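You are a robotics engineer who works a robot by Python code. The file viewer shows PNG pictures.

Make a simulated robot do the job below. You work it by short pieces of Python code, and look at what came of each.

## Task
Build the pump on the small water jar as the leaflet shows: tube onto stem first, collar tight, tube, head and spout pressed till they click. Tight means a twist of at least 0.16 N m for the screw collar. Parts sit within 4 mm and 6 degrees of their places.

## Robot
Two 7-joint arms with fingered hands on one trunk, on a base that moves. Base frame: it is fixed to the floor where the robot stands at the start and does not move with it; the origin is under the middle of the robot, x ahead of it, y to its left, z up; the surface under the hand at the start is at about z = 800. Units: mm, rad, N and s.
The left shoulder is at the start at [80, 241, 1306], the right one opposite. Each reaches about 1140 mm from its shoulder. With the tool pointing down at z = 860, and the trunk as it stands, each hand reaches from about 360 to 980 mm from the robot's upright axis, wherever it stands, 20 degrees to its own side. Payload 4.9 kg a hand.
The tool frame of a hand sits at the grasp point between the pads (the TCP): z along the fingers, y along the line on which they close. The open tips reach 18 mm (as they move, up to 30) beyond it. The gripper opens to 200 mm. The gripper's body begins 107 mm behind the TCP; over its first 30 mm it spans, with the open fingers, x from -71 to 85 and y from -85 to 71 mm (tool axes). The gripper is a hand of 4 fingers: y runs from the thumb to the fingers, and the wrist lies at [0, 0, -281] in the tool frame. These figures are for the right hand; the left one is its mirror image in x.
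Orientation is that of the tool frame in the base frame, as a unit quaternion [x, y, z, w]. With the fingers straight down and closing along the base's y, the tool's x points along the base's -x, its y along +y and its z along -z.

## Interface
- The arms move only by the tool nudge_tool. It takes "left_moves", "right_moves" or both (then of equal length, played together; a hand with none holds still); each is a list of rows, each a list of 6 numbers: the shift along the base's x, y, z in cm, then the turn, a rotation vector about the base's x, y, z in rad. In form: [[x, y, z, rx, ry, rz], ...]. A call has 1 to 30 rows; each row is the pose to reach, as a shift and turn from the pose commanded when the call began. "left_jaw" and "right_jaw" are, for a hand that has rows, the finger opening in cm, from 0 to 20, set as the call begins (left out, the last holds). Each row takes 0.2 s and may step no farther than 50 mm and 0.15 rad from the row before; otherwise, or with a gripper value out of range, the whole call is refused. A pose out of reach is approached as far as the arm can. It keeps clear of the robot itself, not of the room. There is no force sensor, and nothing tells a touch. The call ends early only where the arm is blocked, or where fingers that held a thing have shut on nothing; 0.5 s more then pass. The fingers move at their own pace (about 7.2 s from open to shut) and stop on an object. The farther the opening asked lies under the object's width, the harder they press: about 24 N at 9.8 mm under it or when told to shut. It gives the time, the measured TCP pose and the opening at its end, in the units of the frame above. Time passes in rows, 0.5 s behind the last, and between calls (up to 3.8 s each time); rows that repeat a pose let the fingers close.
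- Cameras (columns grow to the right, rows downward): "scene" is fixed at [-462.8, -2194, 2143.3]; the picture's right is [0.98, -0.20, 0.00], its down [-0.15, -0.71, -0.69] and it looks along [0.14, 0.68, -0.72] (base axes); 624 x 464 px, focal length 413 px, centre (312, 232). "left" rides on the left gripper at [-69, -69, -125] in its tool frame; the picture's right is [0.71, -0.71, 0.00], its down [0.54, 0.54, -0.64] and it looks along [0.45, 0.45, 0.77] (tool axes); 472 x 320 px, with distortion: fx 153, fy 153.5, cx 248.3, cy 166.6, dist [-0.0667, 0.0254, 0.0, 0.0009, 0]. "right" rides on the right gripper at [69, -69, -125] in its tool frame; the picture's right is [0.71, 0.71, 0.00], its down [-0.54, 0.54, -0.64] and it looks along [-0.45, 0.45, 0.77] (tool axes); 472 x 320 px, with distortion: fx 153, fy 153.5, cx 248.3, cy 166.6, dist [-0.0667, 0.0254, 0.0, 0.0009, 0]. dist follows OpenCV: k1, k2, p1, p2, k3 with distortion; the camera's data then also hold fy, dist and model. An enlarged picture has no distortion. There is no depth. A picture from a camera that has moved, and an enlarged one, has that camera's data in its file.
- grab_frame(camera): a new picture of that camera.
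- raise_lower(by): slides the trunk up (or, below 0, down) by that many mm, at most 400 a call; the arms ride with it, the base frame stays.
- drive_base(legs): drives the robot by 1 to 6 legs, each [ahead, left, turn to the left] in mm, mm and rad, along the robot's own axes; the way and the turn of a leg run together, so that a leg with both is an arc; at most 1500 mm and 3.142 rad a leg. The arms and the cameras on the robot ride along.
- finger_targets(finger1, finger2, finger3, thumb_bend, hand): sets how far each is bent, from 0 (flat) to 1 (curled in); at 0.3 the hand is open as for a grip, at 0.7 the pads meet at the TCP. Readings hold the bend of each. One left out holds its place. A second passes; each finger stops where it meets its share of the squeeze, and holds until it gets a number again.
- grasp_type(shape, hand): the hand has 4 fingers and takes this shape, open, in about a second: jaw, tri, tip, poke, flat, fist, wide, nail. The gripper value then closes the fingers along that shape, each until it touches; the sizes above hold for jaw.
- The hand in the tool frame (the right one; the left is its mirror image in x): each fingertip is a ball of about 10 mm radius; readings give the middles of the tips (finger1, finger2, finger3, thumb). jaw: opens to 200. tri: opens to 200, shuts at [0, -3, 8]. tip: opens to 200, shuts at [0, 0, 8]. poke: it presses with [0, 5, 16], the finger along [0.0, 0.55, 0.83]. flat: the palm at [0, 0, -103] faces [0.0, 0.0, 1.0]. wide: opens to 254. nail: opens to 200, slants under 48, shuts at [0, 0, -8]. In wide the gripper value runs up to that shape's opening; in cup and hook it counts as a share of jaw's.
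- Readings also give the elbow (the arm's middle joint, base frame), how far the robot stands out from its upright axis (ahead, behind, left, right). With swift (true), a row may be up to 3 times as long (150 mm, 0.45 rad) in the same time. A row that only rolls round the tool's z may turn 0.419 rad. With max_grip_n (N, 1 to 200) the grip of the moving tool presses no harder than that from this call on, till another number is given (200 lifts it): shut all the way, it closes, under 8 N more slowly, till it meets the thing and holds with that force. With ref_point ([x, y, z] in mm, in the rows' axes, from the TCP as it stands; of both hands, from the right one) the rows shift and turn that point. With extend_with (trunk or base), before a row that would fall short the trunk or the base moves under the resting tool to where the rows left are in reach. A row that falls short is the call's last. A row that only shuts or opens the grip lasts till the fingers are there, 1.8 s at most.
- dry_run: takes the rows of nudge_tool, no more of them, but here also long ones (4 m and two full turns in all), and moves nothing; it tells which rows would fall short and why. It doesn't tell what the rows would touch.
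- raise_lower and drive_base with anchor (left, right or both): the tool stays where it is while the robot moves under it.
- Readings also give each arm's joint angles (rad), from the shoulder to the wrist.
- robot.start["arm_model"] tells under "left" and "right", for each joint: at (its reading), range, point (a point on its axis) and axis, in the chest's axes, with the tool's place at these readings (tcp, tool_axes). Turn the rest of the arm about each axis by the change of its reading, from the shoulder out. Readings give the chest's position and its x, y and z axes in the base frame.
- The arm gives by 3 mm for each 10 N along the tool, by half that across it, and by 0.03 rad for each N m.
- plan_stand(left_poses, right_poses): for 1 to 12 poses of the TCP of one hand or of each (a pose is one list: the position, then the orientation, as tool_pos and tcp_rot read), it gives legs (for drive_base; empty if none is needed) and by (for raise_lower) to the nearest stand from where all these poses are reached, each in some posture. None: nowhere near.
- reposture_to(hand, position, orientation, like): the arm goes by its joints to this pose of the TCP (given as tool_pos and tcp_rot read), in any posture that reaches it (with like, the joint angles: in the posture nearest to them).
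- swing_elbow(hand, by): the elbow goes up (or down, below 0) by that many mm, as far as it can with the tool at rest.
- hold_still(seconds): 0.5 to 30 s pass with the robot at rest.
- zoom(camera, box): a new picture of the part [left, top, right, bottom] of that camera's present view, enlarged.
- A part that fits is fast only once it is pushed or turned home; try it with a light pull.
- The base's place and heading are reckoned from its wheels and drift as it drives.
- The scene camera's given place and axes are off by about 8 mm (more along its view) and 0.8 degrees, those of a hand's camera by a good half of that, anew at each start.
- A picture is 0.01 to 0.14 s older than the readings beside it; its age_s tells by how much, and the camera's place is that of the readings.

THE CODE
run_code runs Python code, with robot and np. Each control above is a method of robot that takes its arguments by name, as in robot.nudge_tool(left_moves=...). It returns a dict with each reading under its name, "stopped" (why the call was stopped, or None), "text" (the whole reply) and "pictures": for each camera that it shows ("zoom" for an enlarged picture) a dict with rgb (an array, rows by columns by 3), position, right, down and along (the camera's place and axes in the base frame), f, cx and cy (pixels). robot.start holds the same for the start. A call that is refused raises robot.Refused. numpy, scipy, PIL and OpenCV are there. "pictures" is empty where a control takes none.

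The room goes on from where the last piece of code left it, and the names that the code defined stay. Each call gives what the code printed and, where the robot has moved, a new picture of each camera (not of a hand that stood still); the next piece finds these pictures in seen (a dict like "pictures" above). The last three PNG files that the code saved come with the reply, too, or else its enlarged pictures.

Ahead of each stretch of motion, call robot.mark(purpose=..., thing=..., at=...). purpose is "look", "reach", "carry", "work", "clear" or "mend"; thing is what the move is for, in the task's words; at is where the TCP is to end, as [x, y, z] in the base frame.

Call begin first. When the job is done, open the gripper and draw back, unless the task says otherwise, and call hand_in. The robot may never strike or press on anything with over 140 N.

Request:
begin()

```text
The code runs in /workdir/runs/start0.
time_s: 0.0
left_tool_pos: [547.7, 439.9, 1154.0]
left_tcp_rot: [-0.001, 1.0, 0.001, -0.001]
left_opening: 200.0
left_shape: jaw
left_bend: [0.3, 0.3, 0.3, 0.3]
left_fingertips: [[-109.9, -0.3, 6.9], [0.3, 109.9, 7.9], [109.5, 0.1, 7.6], [0.4, -110.0, 7.1]]
left_joint angles: [-0.531, 1.571, 1.26, 2.044, -1.712, -1.847, 0.038]
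left_elbow: [486.3, 51.4, 1318.7]
right_tool_pos: [594.7, -496.7, 1180.4]
right_tcp_rot: [0.0, 1.0, 0.0, 0.0]
right_opening: 199.7
right_shape: jaw
right_bend: [0.3, 0.3, 0.3, 0.3]
right_fingertips: [[108.5, 1.0, 7.7], [-0.2, 108.9, 8.6], [-109.1, 0.2, 7.8], [0.3, -110.0, 7.7]]
right_joint angles: [1.267, 1.485, -1.134, 1.836, 1.599, -2.012, -1.014]
right_elbow: [251.1, -654.4, 1283.9]
trunk travel left (down, up): [-324.0, 516.0]
robot x, y, heading: [-0.3, 4.5, 0.001]
stands out: [714.0, 300.0, 561.0, 743.0]
chest position: [5.1, -2.8, 1306.1]
chest axes: [[1.0, 0.0, -0.0044], [0.0, 1.0, 0.0019], [0.0044, -0.0019, 1.0]]
at 0 s; pictures: scene, right, left
```

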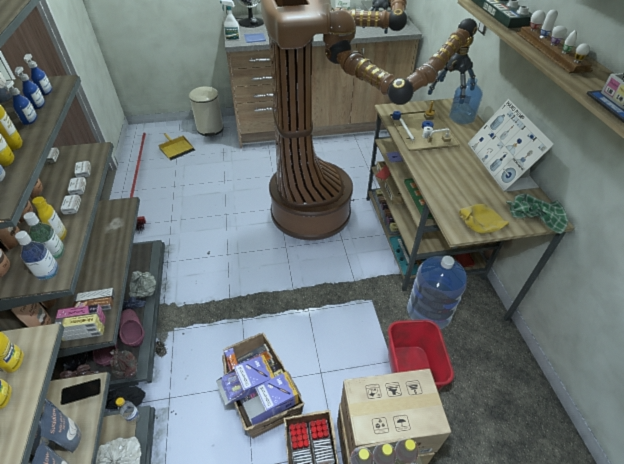

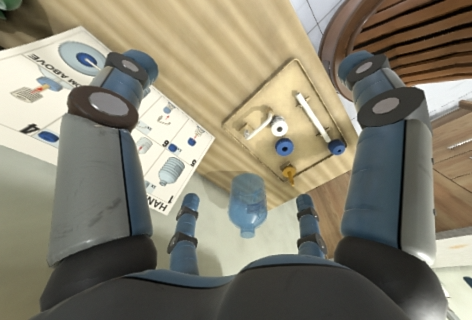

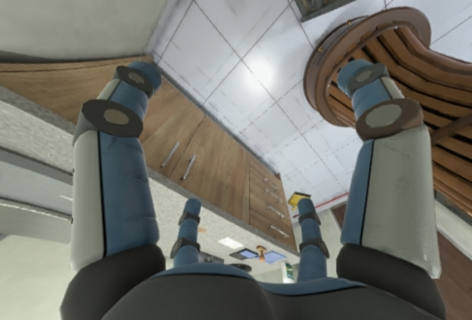

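```python
from PIL import Image
import cv2
def save(p,name,scale=1):
    im=Image.fromarray(p['rgb'] if isinstance(p,dict) else p)
    if scale!=1: im=im.resize((int(im.width*scale),int(im.height*scale)),Image.LANCZOS)
    im.save(name)
z1=robot.zoom(camera='scene',box=[460,90,564,194])
z2=robot.zoom(camera='scene',box=[380,70,490,160])
print(z1['text']); 
for k,v in z1['pictures']['zoom'].items():
    print(k, v if k!='rgb' else v.shape)
save(z1['pictures']['zoom'],'a.png',1.5);save(z2['pictures']['zoom'],'b.png',1.5)
print(robot.start.keys())
print(robot.start['arm_model'])
for c in ['right','left','scene']:
  print({k:v for k,v in robot.start['pictures'][c].items() if k!='rgb'})
```

```text
4.46 times; it has an f, cx and cy of its own
position [ -462.8 -2194.   2143.3]
right [ 0.9791 -0.2032  0.    ]
down [-0.1463 -0.7052 -0.6937]
along [ 0.1409  0.6792 -0.7202]
f 1841.5
cx -580.3
cy 633.5
age_s 0.03
rgb (464, 624, 3)
dict_keys(['stopped', 'text', 'time_s', 'left_tool_pos', 'left_tcp_rot', 'left_opening', 'left_shape', 'left_bend', 'left_fingertips', 'left_joint angles', 'left_elbow', 'right_tool_pos', 'right_tcp_rot', 'right_opening', 'right_shape', 'right_bend', 'right_fingertips', 'right_joint angles', 'right_elbow', 'trunk travel left (down, up)', 'robot x, y, heading', 'stands out', 'chest position', 'chest axes', 'pictures', 'arm_model'])
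{'left': {'at': [-0.53058, 1.57045, 1.26048, 2.04326, -1.71182, -1.84726, 0.03927], 'range': [[-1.8675, 1.8675], [-1.15192, 2.16421], [-2.56563, 2.56563], [0.03491, 2.56563], [-2.86234, 2.86234], [-2.00713, 2.00713], [-3.00197, 3.00197]], 'point': [[73.8, 243.7, 110.3], [74.3, 243.4, 0.0], [190.0, 175.5, 0.6], [479.9, 51.1, 14.6], [525.4, 175.1, 56.3], [535.4, 445.1, 132.2], [536.0, 444.9, 62.2]], 'axis': [[-0.0044, 0.0019, 1.0], [-0.5061, -0.8625, -0.0006], [-0.8625, 0.5061, -0.0044], [-0.1584, -0.2617, 0.9521], [-0.0356, -0.9621, -0.2704], [0.9992, -0.0392, 0.0079], [-0.0078, 0.0029, 1.0]], 'slides': [False, False, False, False, False, False, False], 'tcp': [537.6, 444.3, -148.5], 'tool_axes': [[-1.0, -0.0001, -0.0078], [0.0, 1.0, -0.0029], [0.0078, -0.0029, -1.0]]}, 'right': {'at': [1.26641, 1.4851, -1.13377, 1.83626, 1.59802, -2.01219, -1.01456], 'range': [[-1.8675, 1.8675], [-1.15192, 2.16421], [-2.56563, 2.56563], [0.03491, 2.56563], [-2.86234, 2.86234], [-2.00713, 2.00713], [-3.00197, 3.00197]], 'point': [[73.8, -238.2, 111.2], [74.3, -238.4, 0.9], [114.4, -366.0, -10.1], [244.1, -653.7, -18.4], [366.5, -625.9, 40.0], [581.1, -491.5, 161.2], [581.7, -491.7, 91.2]], 'axis': [[0.0044, -0.0019, -1.0], [-0.954, -0.2997, -0.0036], [0.299, -0.9507, -0.0825], [-0.3845, -0.1992, 0.9014], [0.7643, 0.4788, 0.4319], [0.5279, -0.8493, 0.0074], [0.0083, -0.0036, -1.0]], 'slides': [False, False, False, False, False, False, False], 'tcp': [583.4, -492.5, -119.5], 'tool_axes': [[-1.0, 0.0001, -0.0083], [0.0001, 1.0, -0.0036], [0.0083, -0.0036, -1.0]]}}
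{'position': array([ 524.1, -565.9, 1305. ]), 'right': array([-0.7063,  0.708 , -0.0018]), 'down': array([0.5414, 0.5418, 0.6429]), 'along': array([ 0.4561,  0.4531, -0.7659]), 'f': 153.0, 'cx': 248.3, 'cy': 166.6, 'fy': 153.5, 'dist': array([-0.0667,  0.0254,  0.    ,  0.0009,  0.    ]), 'model': 'radial', 'age_s': 0.046}
{'position': array([ 617.4,  369.9, 1279.6]), 'right': array([-0.7068, -0.7074,  0.0009]), 'down': array([-0.5401,  0.5404,  0.6452]), 'along': array([-0.457 ,  0.4554, -0.764 ]), 'f': 153.0, 'cx': 248.3, 'cy': 166.6, 'fy': 153.5, 'dist': array([-0.0667,  0.0254,  0.    ,  0.0009,  0.    ]), 'model': 'radial', 'age_s': 0.03}
{'position': array([ -462.8, -2194. ,  2143.3]), 'right': array([ 0.9791, -0.2032,  0.    ]), 'down': array([-0.1463, -0.7052, -0.6937]), 'along': array([ 0.1409,  0.6792, -0.7202]), 'f': 412.8, 'cx': 312.0, 'cy': 232.0, 'age_s': 0.03}
at 0 s; pictures: a.png, b.png
```

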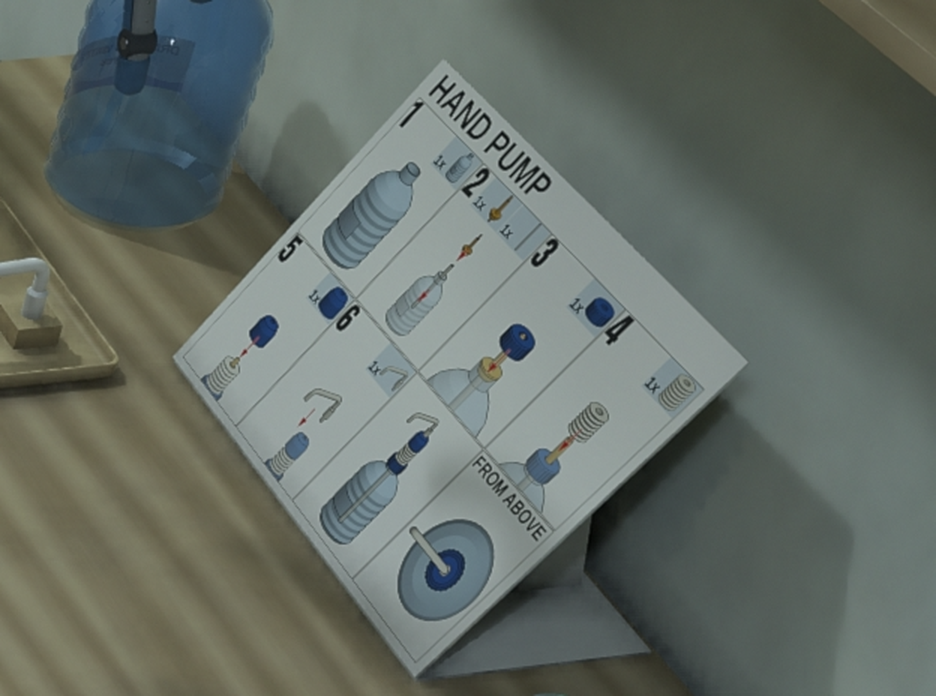

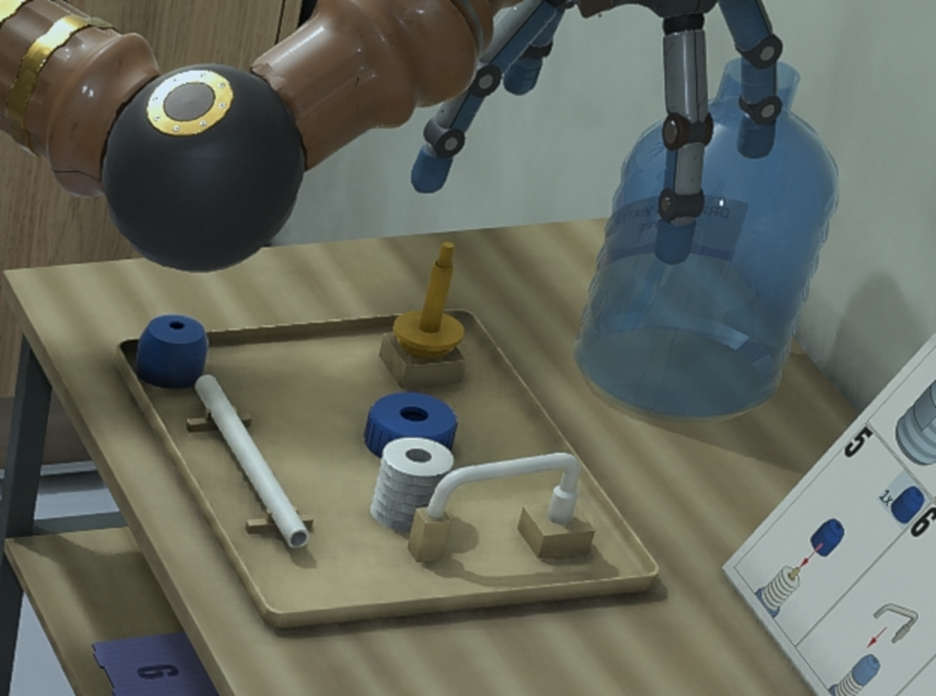

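```python
def zm(cam,box,name=None,scale=1.5):
    p=robot.zoom(camera=cam,box=list(box))['pictures']['zoom']
    if name: save(p,name,scale)
    return p
la=zm('scene',[480,100,540,145],'a.png')
lb=zm('scene',[468,122,528,167],'b.png')
lc=zm('scene',[490,145,550,190],'c.png')
```

```text
at 0 s; pictures: a.png, b.png, c.png
```

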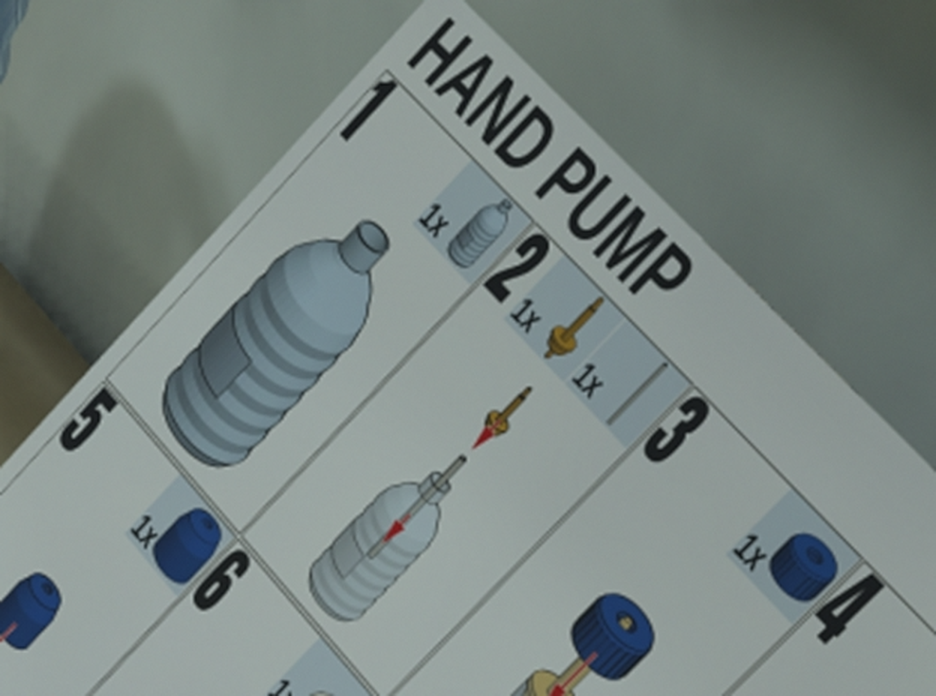

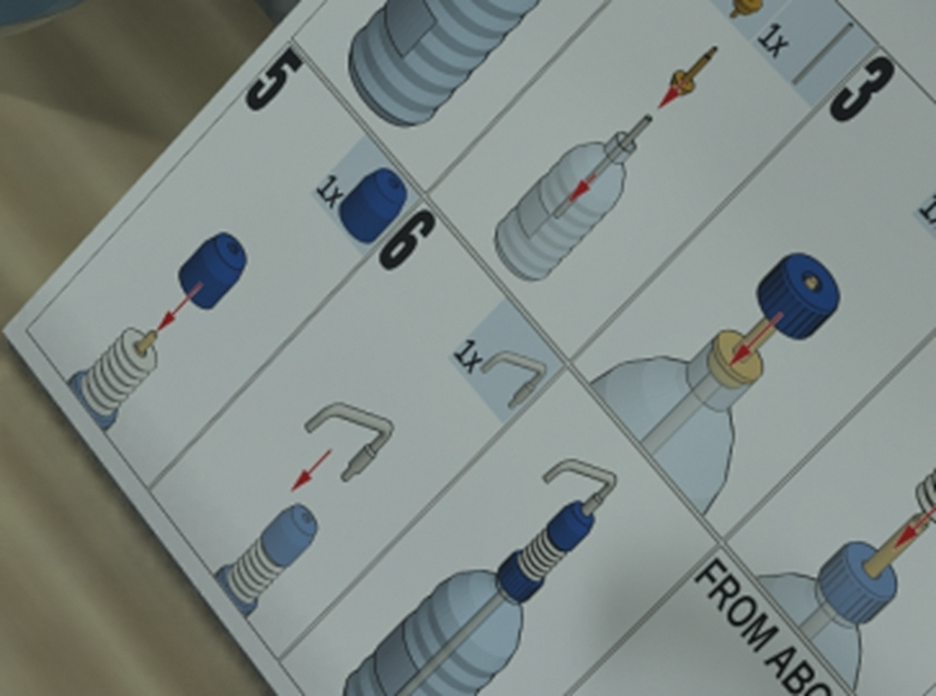

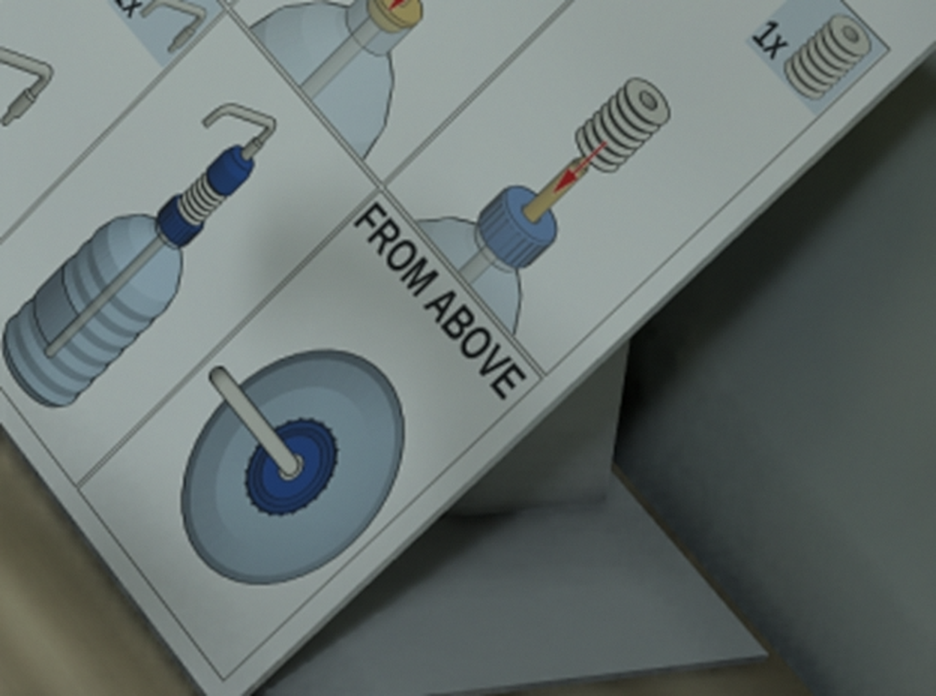

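```python
p=zm('scene',[465,94,560,194])
im=p['rgb']; print(im.shape,p['f'],p['cx'],p['cy'])
# corners from z1 (1.5 scale)
zz=z1['pictures']['zoom']
c=np.array([[444,60],[747,362],[415,677],[173,357]])/1.5
cn=(c-[zz['cx'],zz['cy']])/zz['f']
def rect(p,W=1200,H=950):
    src=(cn*p['f']+[p['cx'],p['cy']]).astype(np.float32)
    M=cv2.getPerspectiveTransform(src,np.float32([[0,0],[W,0],[W,H],[0,H]]))
    return cv2.warpPerspective(p['rgb'],M,(W,H),flags=cv2.INTER_CUBIC)
save(rect(p),'a.png')
r1=zm('right',[215,50,365,195],'b.png',2)
r2=zm('right',[205,160,295,250],'c.png',2)
```

```text
(464, 624, 3) 1915.2 -618.3 640.3
at 0 s; pictures: a.png, b.png, c.png
```

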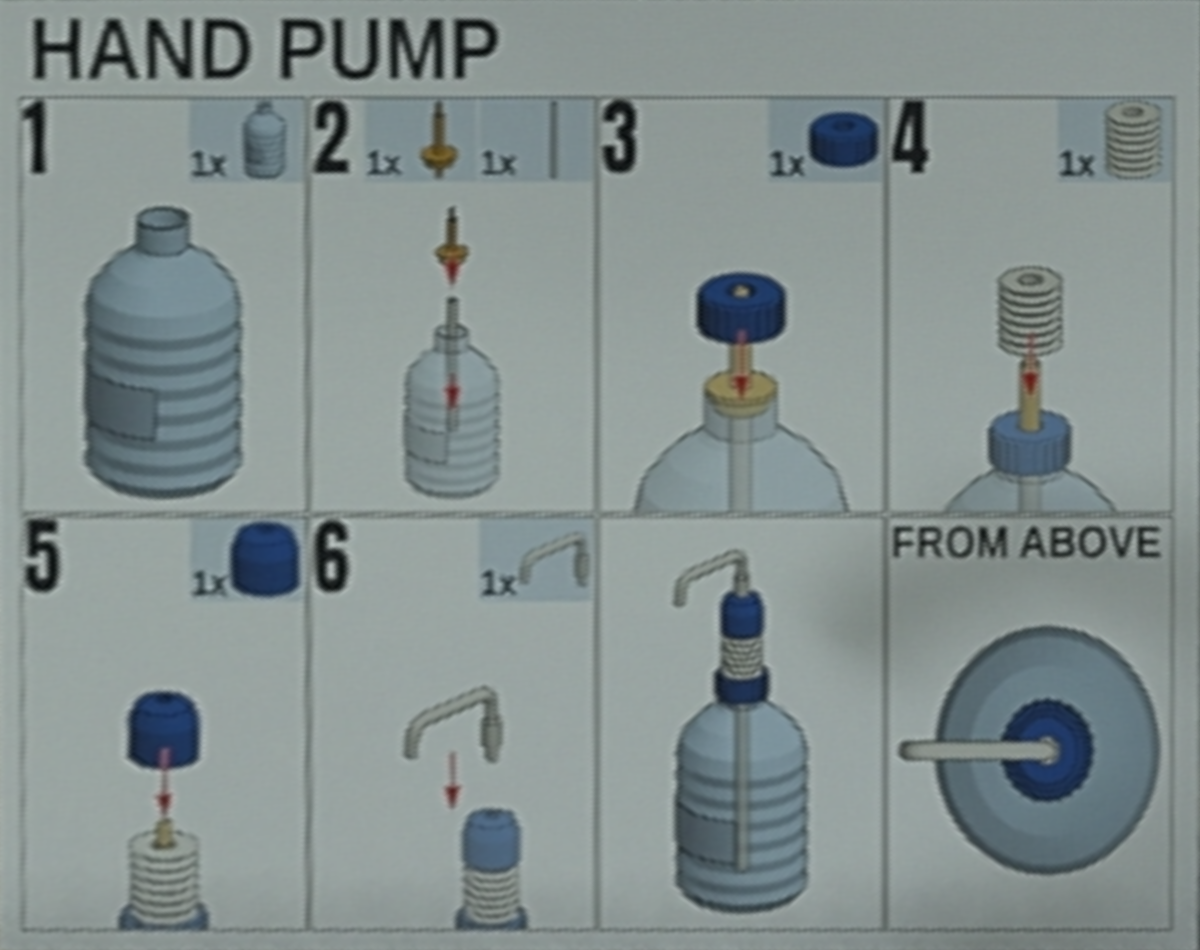

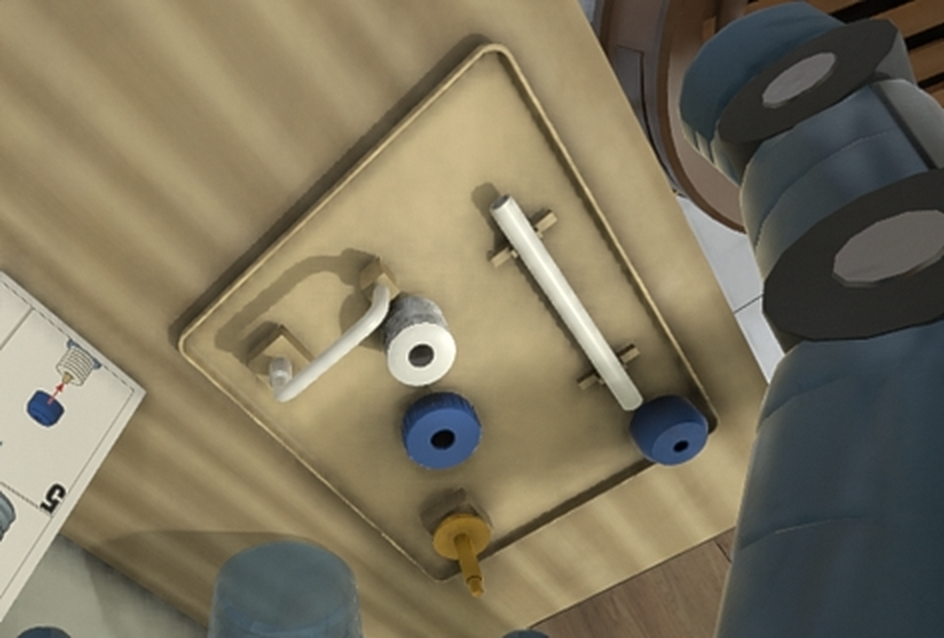

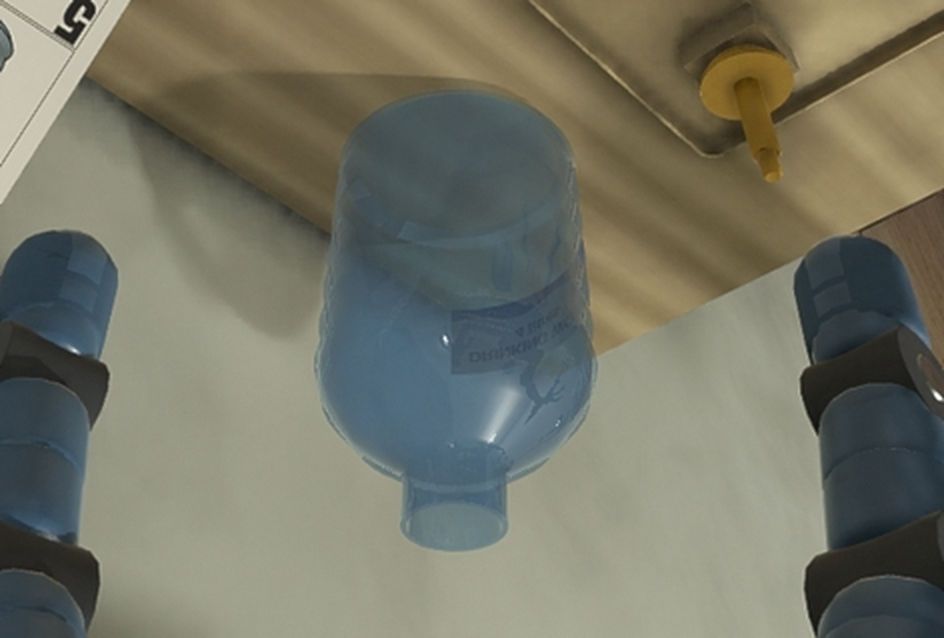

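```python
s1=zm('scene',[388,95,466,153],'a.png',2)
s2=zm('scene',[425,70,503,128],'b.png',2)
print(s1['f'],s2['f'],r1['f'],r2['f'])
def ray(p,u,v,s=1):
    u=(u+0.5)/s-0.5 if False else u/s; v=v/s
    if 'dist' in p and p['dist'] is not None and np.any(p['dist']):
        K=np.array([[p['f'],0,p['cx']],[0,p.get('fy',p['f']),p['cy']],[0,0,1]])
        x,y=cv2.undistortPoints(np.array([[[u,v]]],float),K,np.array(p['dist'])).ravel()
    else:
        x=(u-p['cx'])/p['f']; y=(v-p['cy'])/p.get('fy',p['f'])
    d=x*np.array(p['right'])+y*np.array(p['down'])+np.array(p['along'])
    return np.array(p['position'],float), d/np.linalg.norm(d)
def onz(p,u,v,z,s=1):
    o,d=ray(p,u,v,s); return o+d*(z-o[2])/d[2]
def tri(rays):
    A=np.zeros((3,3));b=np.zeros(3)
    for o,d in rays:
        M=np.eye(3)-np.outer(d,d);A+=M;b+=M@o
    x=np.linalg.solve(A,b)
    return x,[round(float(np.linalg.norm(np.cross(x-o,d))),1) for o,d in rays]
def proj(p,X,s=1):
    X=np.atleast_2d(X)-p['position']
    x=X@p['right']/(X@p['along']);y=X@p['down']/(X@p['along'])
    if 'dist' in p and p['dist'] is not None:
        k1,k2,p1,p2,k3=p['dist'];r2=x*x+y*y;c=1+k1*r2+k2*r2*r2
        x,y=x*c+2*p1*x*y+p2*(r2+2*x*x),y*c+p1*(r2+2*y*y)+2*p2*x*y
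    return np.squeeze(np.c_[x*p['f']+p['cx'],y*p.get('fy',p['f'])+p['cy']]*s)
np.set_printoptions(precision=2,suppress=True,linewidth=150)
print({k:v for k,v in r1.items() if k!='rgb'})
r3=zm('right',[235,100,313,190],'c.png',3)
```

```text
3302.0 3302.0 324.0 532.2
{'position': array([ 524.1, -565.9, 1305. ]), 'right': array([-0.71,  0.71, -0.  ]), 'down': array([0.54, 0.54, 0.64]), 'along': array([ 0.46,  0.45, -0.77]), 'f': 324.0, 'cx': 143.7, 'cy': 256.9, 'age_s': 0.046}
at 0 s; pictures: a.png, b.png, c.png
```

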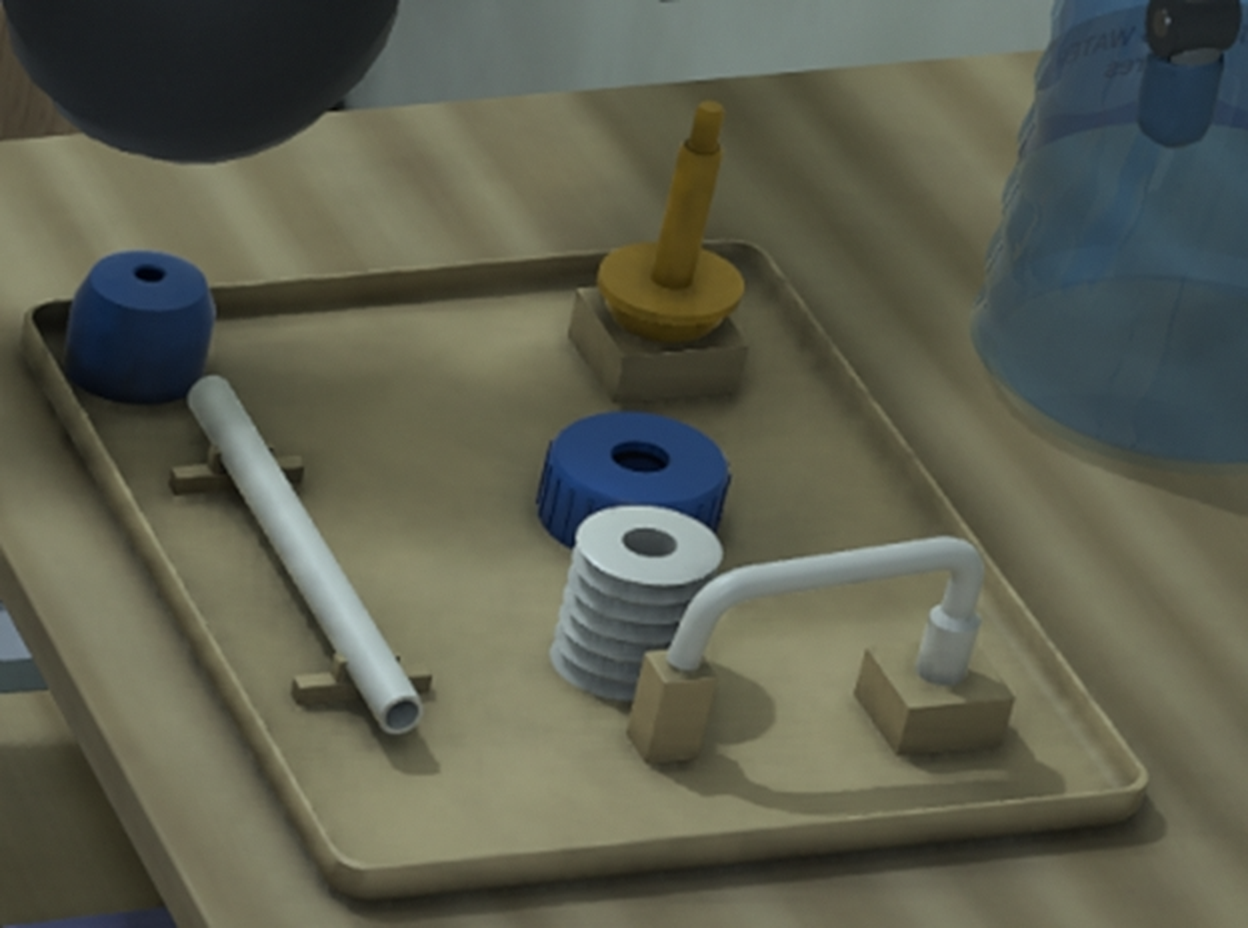

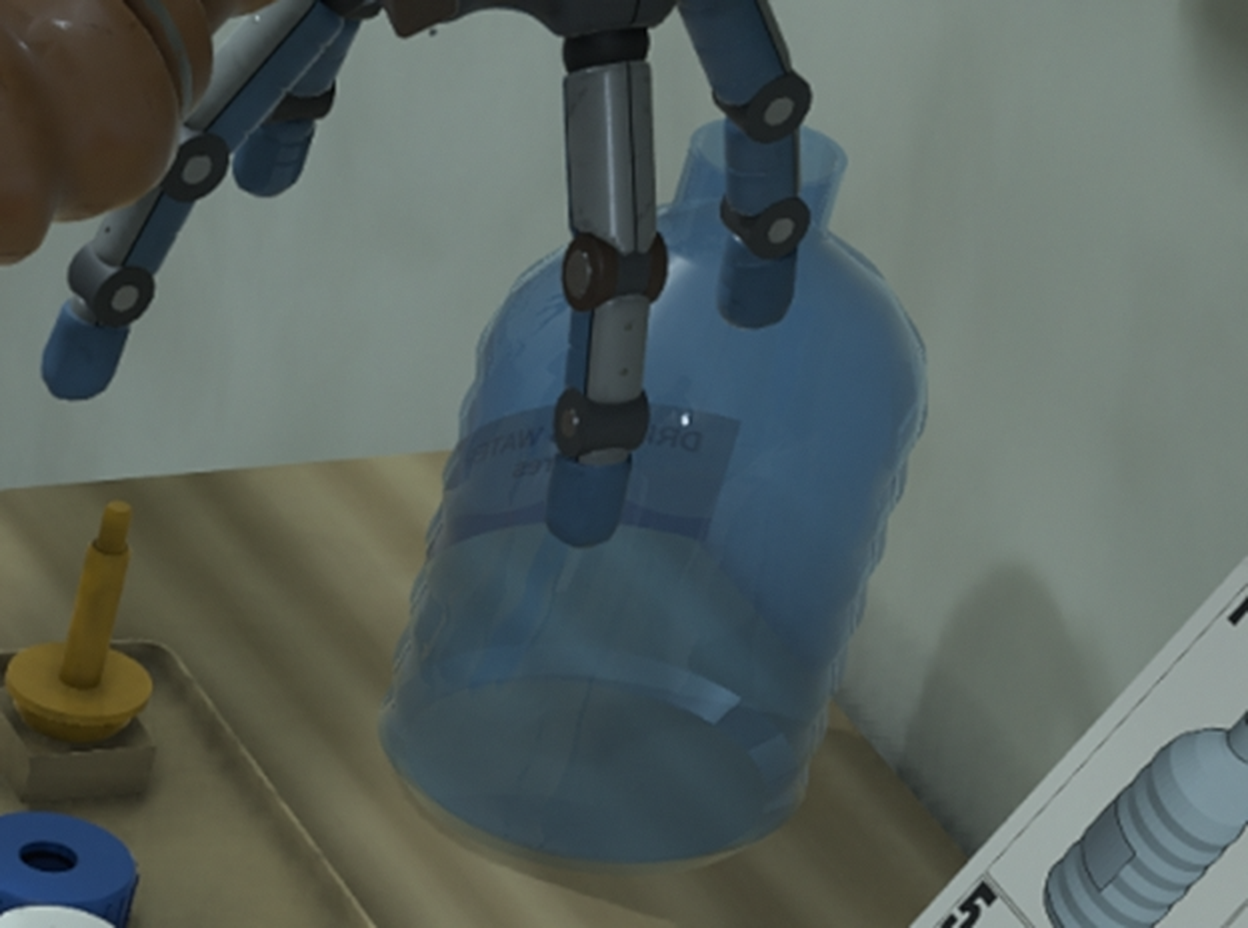

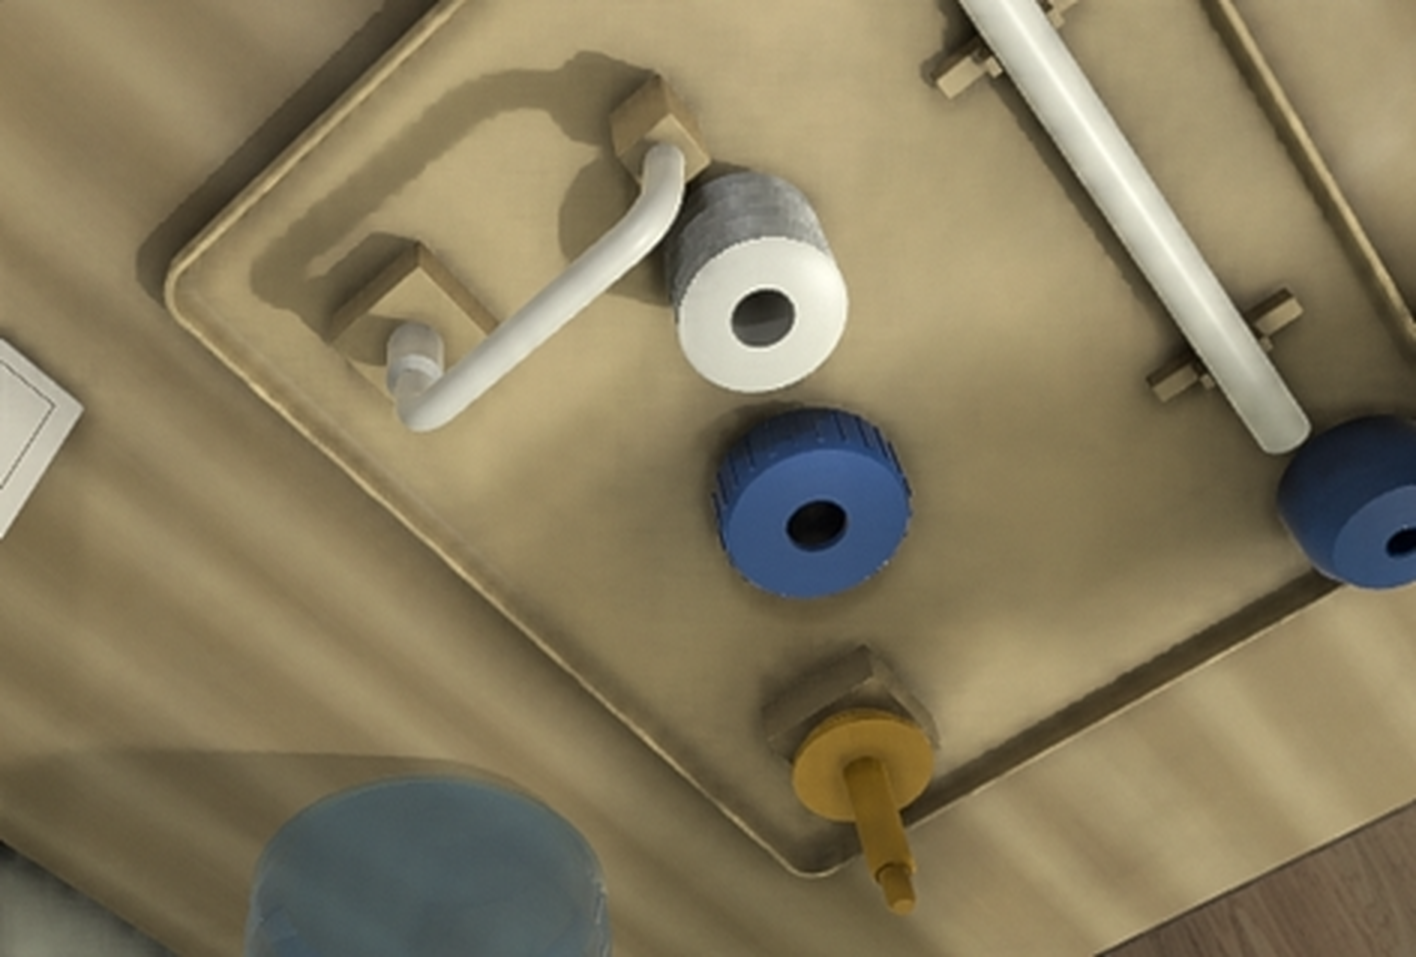

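```python
from scipy.spatial.transform import Rotation as Rot
from scipy.optimize import least_squares
st=robot.start
def Tof(r,h): return np.array(r[h+'_tool_pos'],float),Rot.from_quat(r[h+'_tcp_rot']).as_matrix()
def tips_w(r,h):
    p,R=Tof(r,h); return p+np.array(r[h+'_fingertips'])@R.T
CAL={'scene':np.zeros(6),'right':np.zeros(6),'left':np.zeros(6)}
def corr(p,cam,cal=None):
    c=(CAL if cal is None else cal)[cam]
    R=np.c_[p['right'],p['down'],p['along']]
    U,_,Vt=np.linalg.svd(R);R=U@Vt
    q=dict(p); q['position']=np.array(p['position'])+R@c[:3]
    R2=R@Rot.from_rotvec(c[3:]).as_matrix()
    q['right'],q['down'],q['along']=R2.T
    return q
OBS=[];KNOWN={}
def ob(name,cam,p,u,v,s,sig=1.0): OBS.append((name,cam,p,u/s,v/s,sig))
tw=tips_w(st,'right')
for i,(u,v) in enumerate([(78,365),(268,162),(755,293),(583,511)]):
    KNOWN['t0_%d'%i]=tw[i]; ob('t0_%d'%i,'scene',s2,u,v,2,2.5)
for n,a,b in [('stemtip',(s1,710,107,2),(r3,903,904,3)),('collar',(s1,640,456,2),(r3,816,525,3)),('bellows',(s1,649,542,2),(r3,763,318,3)),
  ('head',(s1,149,273,2),(r1,682,446,2)),('tubeA',(s1,402,713,2),(r1,499,203,2)),('mouth',(s2,768,153,2),(r2,455,526,2)),
  ('leaf',(z1['pictures']['zoom'],173,357,1.5),(r3,83,408,3)),('spb_t',(s1,908,708,2),(r3,420,268,3)),('spb_b',(s1,897,752,2),(r3,418,241,3)),
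  ('stb_b',(s1,616,399,2),(r3,865,647,3)),('stb_t',(s1,622,356,2),(r3,872,672,3)),('flange',(s1,671,279,2),(r3,862,770,3)),('tubeB',(s1,209,395,2),(r3,1286,438,3))]:
    ob(n,'scene',*a); ob(n,'right',*b)
PTS={}
def bundle(verbose=True):
    names=sorted({o[0] for o in OBS if o[0] not in KNOWN})
    x0=[CAL['scene'],CAL['right'],CAL['left']]
    for n in names:
        x0.append(PTS[n] if n in PTS else tri([ray(corr(o[2],o[1]),o[3],o[4]) for o in OBS if o[0]==n])[0])
    x0=np.concatenate(x0)
    def res(x):
        cal={'scene':x[:6],'right':x[6:12],'left':x[12:18]}
        P=dict(KNOWN);P.update({n:x[18+3*i:21+3*i] for i,n in enumerate(names)})
        r=[x[:3]/[6,6,12],x[3:6]/0.01,x[6:9]/3,x[9:12]/0.006,x[12:15]/3,x[15:18]/0.006]
        cache={}
        for n,cam,p,u,v,sig in OBS:
            if id(p) not in cache: cache[id(p)]=corr(p,cam,cal)
            r.append((proj(cache[id(p)],P[n])-[u,v])/sig)
        return np.concatenate(r)
    s=least_squares(res,x0,x_scale=np.r_[np.tile([1,1,1,.002,.002,.002],3),np.ones(len(x0)-18)],loss='soft_l1',f_scale=2)
    x=s.x
    CAL.update({'scene':x[:6],'right':x[6:12],'left':x[12:18]})
    C=np.sqrt(np.diag(np.linalg.inv(s.jac.T@s.jac)))
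    for i,n in enumerate(names):
        PTS[n]=x[18+3*i:21+3*i]
        if verbose: print(n,PTS[n],C[18+3*i:21+3*i])
    for k in CAL: print(k,CAL[k][:3],np.degrees(CAL[k][3:]))
    r=s.fun[18:].reshape(-1,2)
    print('rms',np.sqrt((r**2).mean()),[(o[0],o[1],np.round(e,1)) for o,e in zip(OBS,r) if np.abs(e).max()>1.8])
bundle()
```

```text
bellows [ 611.21 -341.71  862.43] [2.42 3.63 3.3 ]
collar [ 650.08 -254.76  839.69] [2.76 4.4  3.85]
flange [ 701.59 -157.98  850.35] [3.47 5.89 4.66]
head [ 508.73 -118.93  854.5 ] [2.73 5.53 4.31]
leaf [ 809.02 -455.86  813.03] [3.19 3.39 3.99]
mouth [ 903.56 -191.5  1051.05] [6.4  8.56 5.22]
spb_b [ 682.64 -417.01  814.44] [2.63 3.4  3.45]
spb_t [ 683.13 -415.55  831.57] [2.59 3.37 3.36]
stb_b [ 677.11 -180.27  816.06] [3.18 5.34 4.5 ]
stb_t [ 675.05 -182.59  835.42] [3.16 5.33 4.4 ]
stemtip [ 700.88 -158.97  921.1 ] [3.69 6.36 4.6 ]
tubeA [ 510.6  -377.77  829.26] [2.39 3.61 3.39]
tubeB [ 519.13 -164.82  828.96] [2.52 4.8  4.05]
scene [ 3.   -2.21  3.64] [-0.13  0.27  0.35]
right [-0.04  0.43 -0.19] [-0.16 -0.06 -0.2 ]
left [0. 0. 0.] [0. 0. 0.]
rms 0.3011489746525403 []
at 0 s; pictures: none, as the robot has not moved
```

```python
e1=zm('scene',[400,0,624,166],'a.png',2)
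e2=zm('scene',[250,90,590,343],'b.png',2)
e3=zm('right',[100,120,400,320],'c.png',2.5)
```

```text
at 0 s; pictures: a.png, b.png, c.png
```

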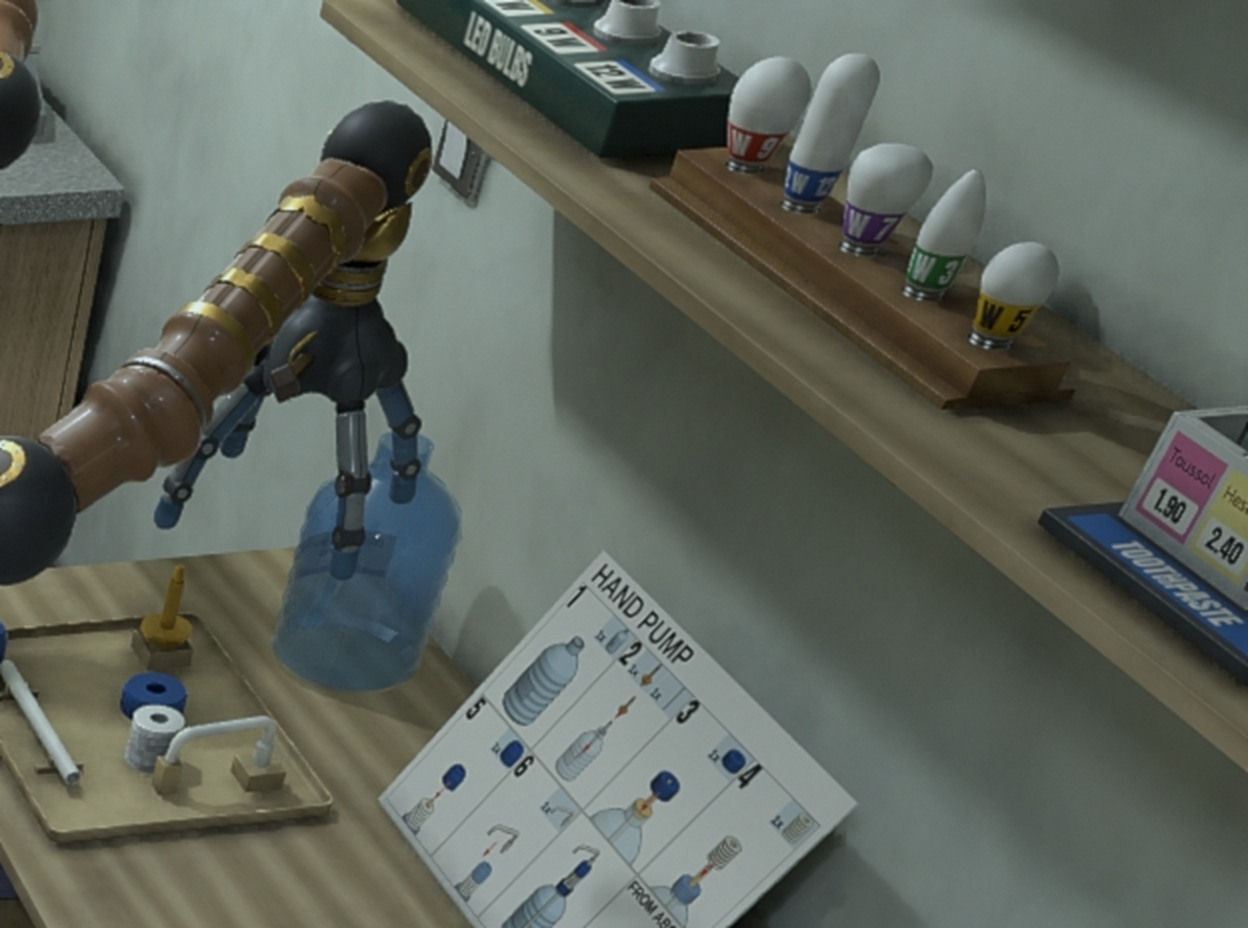

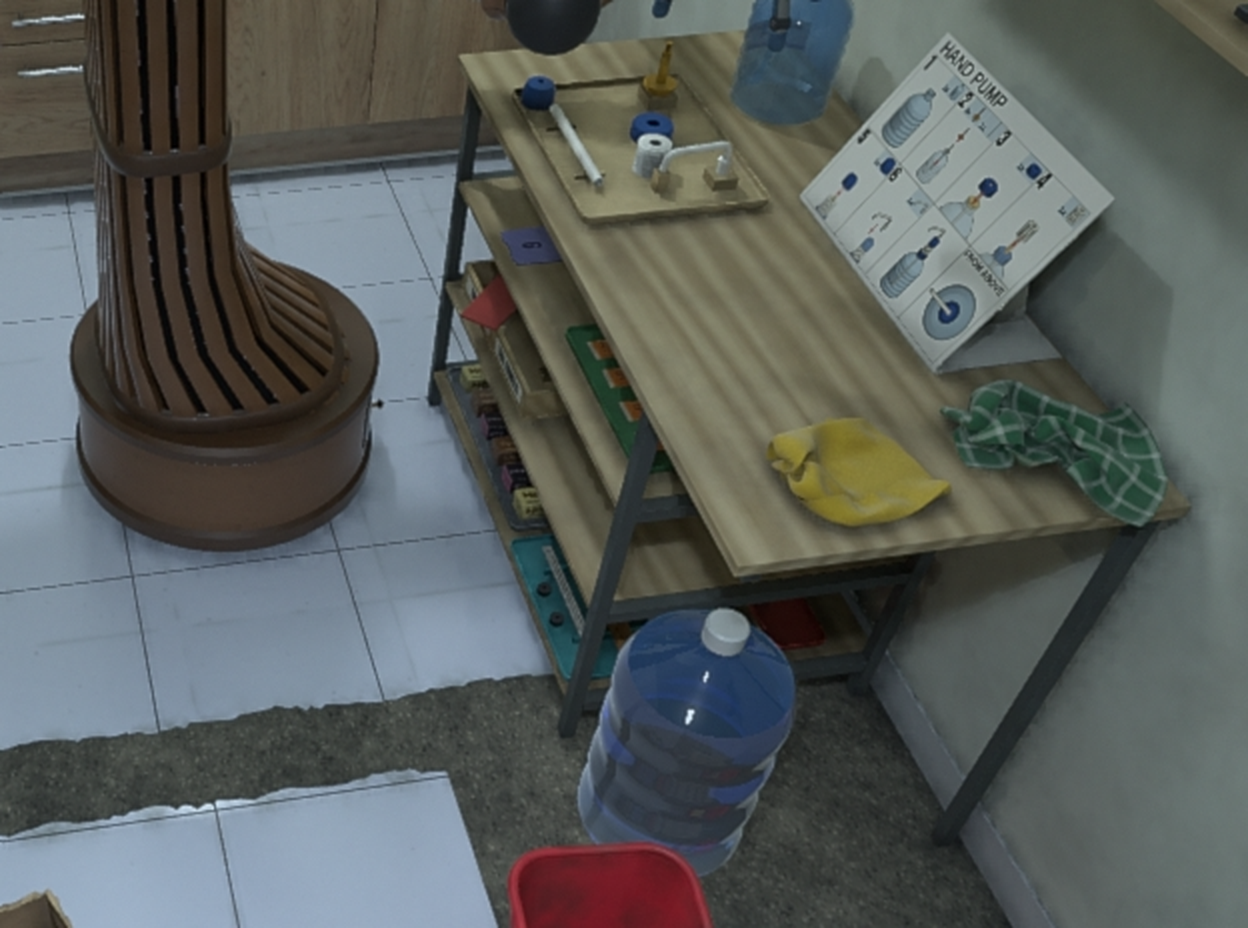

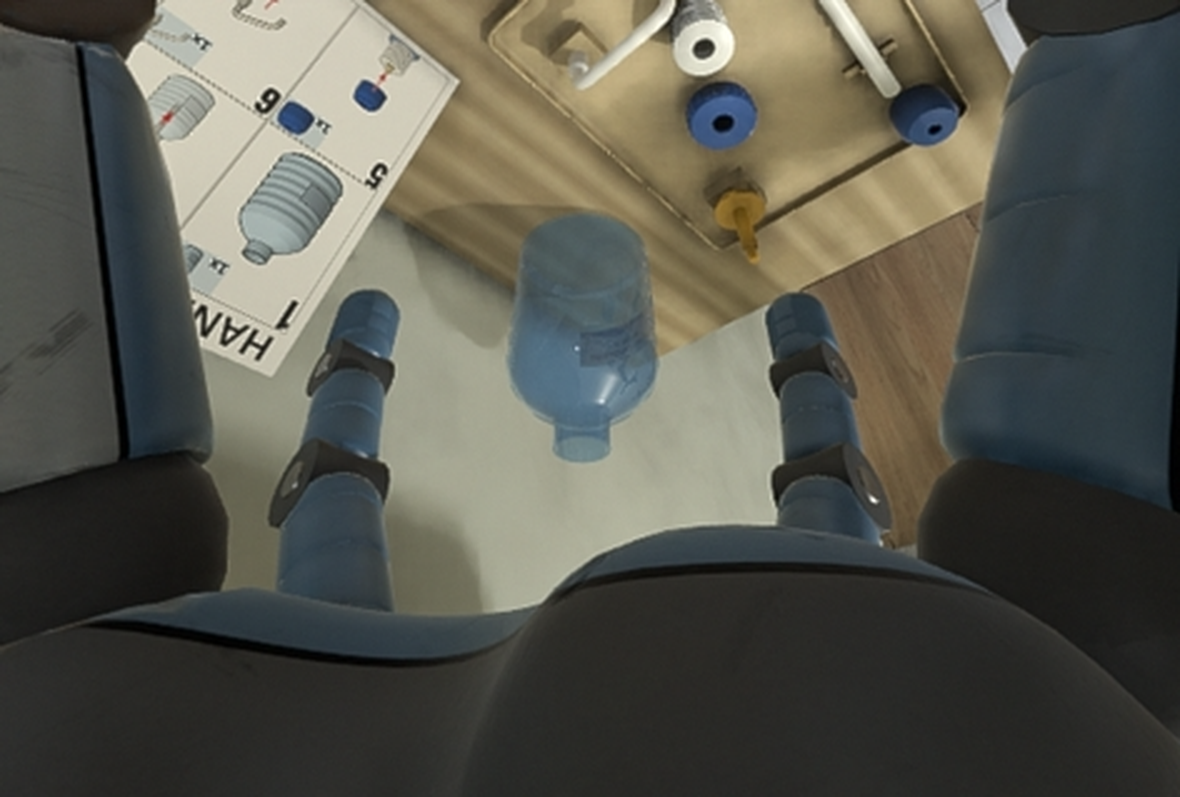

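```python
E1=corr(e1,'scene');E2=corr(e2,'scene');S1=corr(s1,'scene');S2=corr(s2,'scene');R3=corr(r3,'right');R2=corr(r2,'right');R1=corr(r1,'right')
for uv in [(460,55),(736,570),(1188,503),(1060,360)]: print('table',onz(E2,*uv,811,2))
for uv in [(875,690),(1010,925)]: print('wall',onz(E2,*uv,0,2))
def onx(p,u,v,x,s=1,ax=0):
    o,d=ray(p,u,v,s); return o+d*(x-o[ax])/d[ax]
for uv in [(1190,400),(1070,320)]: print('shelf back',onx(E1,*uv,1100,2))
zs=onx(E1,1190,400,1100,2)[2]
for uv in [(325,0),(1248,730),(700,300)]: print('shelf front',onz(E1,*uv,zs,2))
print('counter',onz(E1,122,190,900,2))
for uv in [(240,170),(440,152)]: print('counter floor',onz(E2,*uv,0,2))
print('switch',onx(E1,460,160,1100,2))
def raxis(p,u,v,c,s):
    o,d=ray(p,u,v,s); n=np.cross(d,[0,0,1]);n/=np.linalg.norm(n)
    t=((np.array(c[:2])-o[:2])@d[:2])/(d[:2]@d[:2])
    return round(float((o-np.r_[c[:2],0])@n),2),round(float(o[2]+t*d[2]),1)
for n,c,p,s,uvs in [('jar',PTS['mouth'],S2,2,[(382,735),(808,775),(478,350),(927,395),(689,150),(847,160),(673,200),(829,228),(595,765)]),
 ('jarR',PTS['mouth'],R2,2,[(340,160),(580,160),(320,370),(595,370),(402,525),(508,525),(403,480),(507,480)]),
 ('stem',PTS['flange'],S1,2,[(598,275),(744,283),(654,275),(695,280),(680,152),(720,155),(690,145),(718,148),(697,108),(723,108),(608,305),(728,315)]),
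 ('stemR',PTS['flange'],R3,3,[(792,775),(934,762),(844,775),(884,765),(876,878),(913,868),(889,905),(915,900)]),
 ('collar',PTS['collar'],S1,2,[(549,452),(729,462),(611,455),(669,457),(537,500),(724,510)]),
 ('collarR',PTS['collar'],R3,3,[(712,505),(913,490),(787,527),(846,523)]),
 ('bell',PTS['bellows'],S1,2,[(575,538),(722,550),(622,540),(677,544),(551,655)]),
 ('bellR',PTS['bellows'],R3,3,[(678,322),(848,308),(731,320),(795,316)]),
 ('head',PTS['head'],S1,2,[(65,360),(208,365),(91,277),(206,283),(133,273),(166,274),(148,281)])]:
    print(n,[raxis(p,u,v,c,s) for u,v in uvs])
h1=zm('right',[300,120,378,173],'a.png',3)
h2=zm('scene',[375,95,420,128],'b.png',2)
```

```text
table [435.27  61.81 811.  ]
table [  378.11 -1148.37   811.  ]
table [  970.16 -1163.08   811.  ]
table [ 974.33 -886.21  811.  ]
wall [1003.59 -830.28    0.  ]
wall [  980.16 -1294.46     0.  ]
shelf back [1100.   -838.65 1371.83]
shelf back [1100.   -704.41 1374.58]
shelf front [ 876.06  118.03 1371.83]
shelf front [  823.93 -1229.75  1371.83]
shelf front [ 844.75 -604.59 1371.83]
counter [1064.05  861.07  900.  ]
counter floor [ 259.57 1007.89    0.  ]
counter floor [776.98 979.51   0.  ]
switch [1100.    149.81 1189.62]
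jar [(-76.67, 805.4), (77.35, 822.6), (-78.93, 962.6), (76.5, 975.6), (-26.29, 1047.6), (26.49, 1053.6), (-26.9, 1028.9), (27.32, 1028.5), (2.19, 808.7)]
jarR [(80.34, 808.7), (-82.96, 807.5), (76.84, 968.8), (-78.31, 967.6), (26.76, 1051.1), (-26.82, 1050.7), (27.34, 1027.4), (-27.0, 1026.9)]
stem [(-26.57, 847.6), (26.28, 853.5), (-6.47, 850.9), (8.59, 851.5), (-7.09, 901.3), (7.24, 902.4), (-4.12, 904.6), (5.97, 905.0), (-4.61, 919.3), (4.5, 920.8), (-20.59, 836.0), (23.27, 839.6)]
stemR [(26.11, 844.5), (-25.9, 857.7), (7.11, 850.5), (-8.21, 850.9), (6.16, 905.4), (-7.12, 905.1), (4.42, 919.0), (-4.55, 919.7)]
collar [(-32.17, 835.7), (31.25, 843.3), (-10.25, 838.3), (10.09, 841.2), (-32.72, 815.6), (33.52, 823.8)]
collarR [(32.98, 812.0), (-33.76, 842.7), (9.68, 835.7), (-9.54, 844.4)]
bell [(-25.16, 859.3), (25.14, 864.2), (-9.15, 861.5), (9.63, 863.5), (-24.43, 811.3)]
bellR [(24.39, 850.1), (-23.45, 879.2), (8.96, 857.1), (-8.95, 868.9)]
head [(-25.74, 814.8), (27.3, 819.6), (-20.95, 850.2), (21.4, 853.2), (-5.82, 853.7), (6.28, 854.9), (0.14, 851.2)]
at 0 s; pictures: a.png, b.png
```

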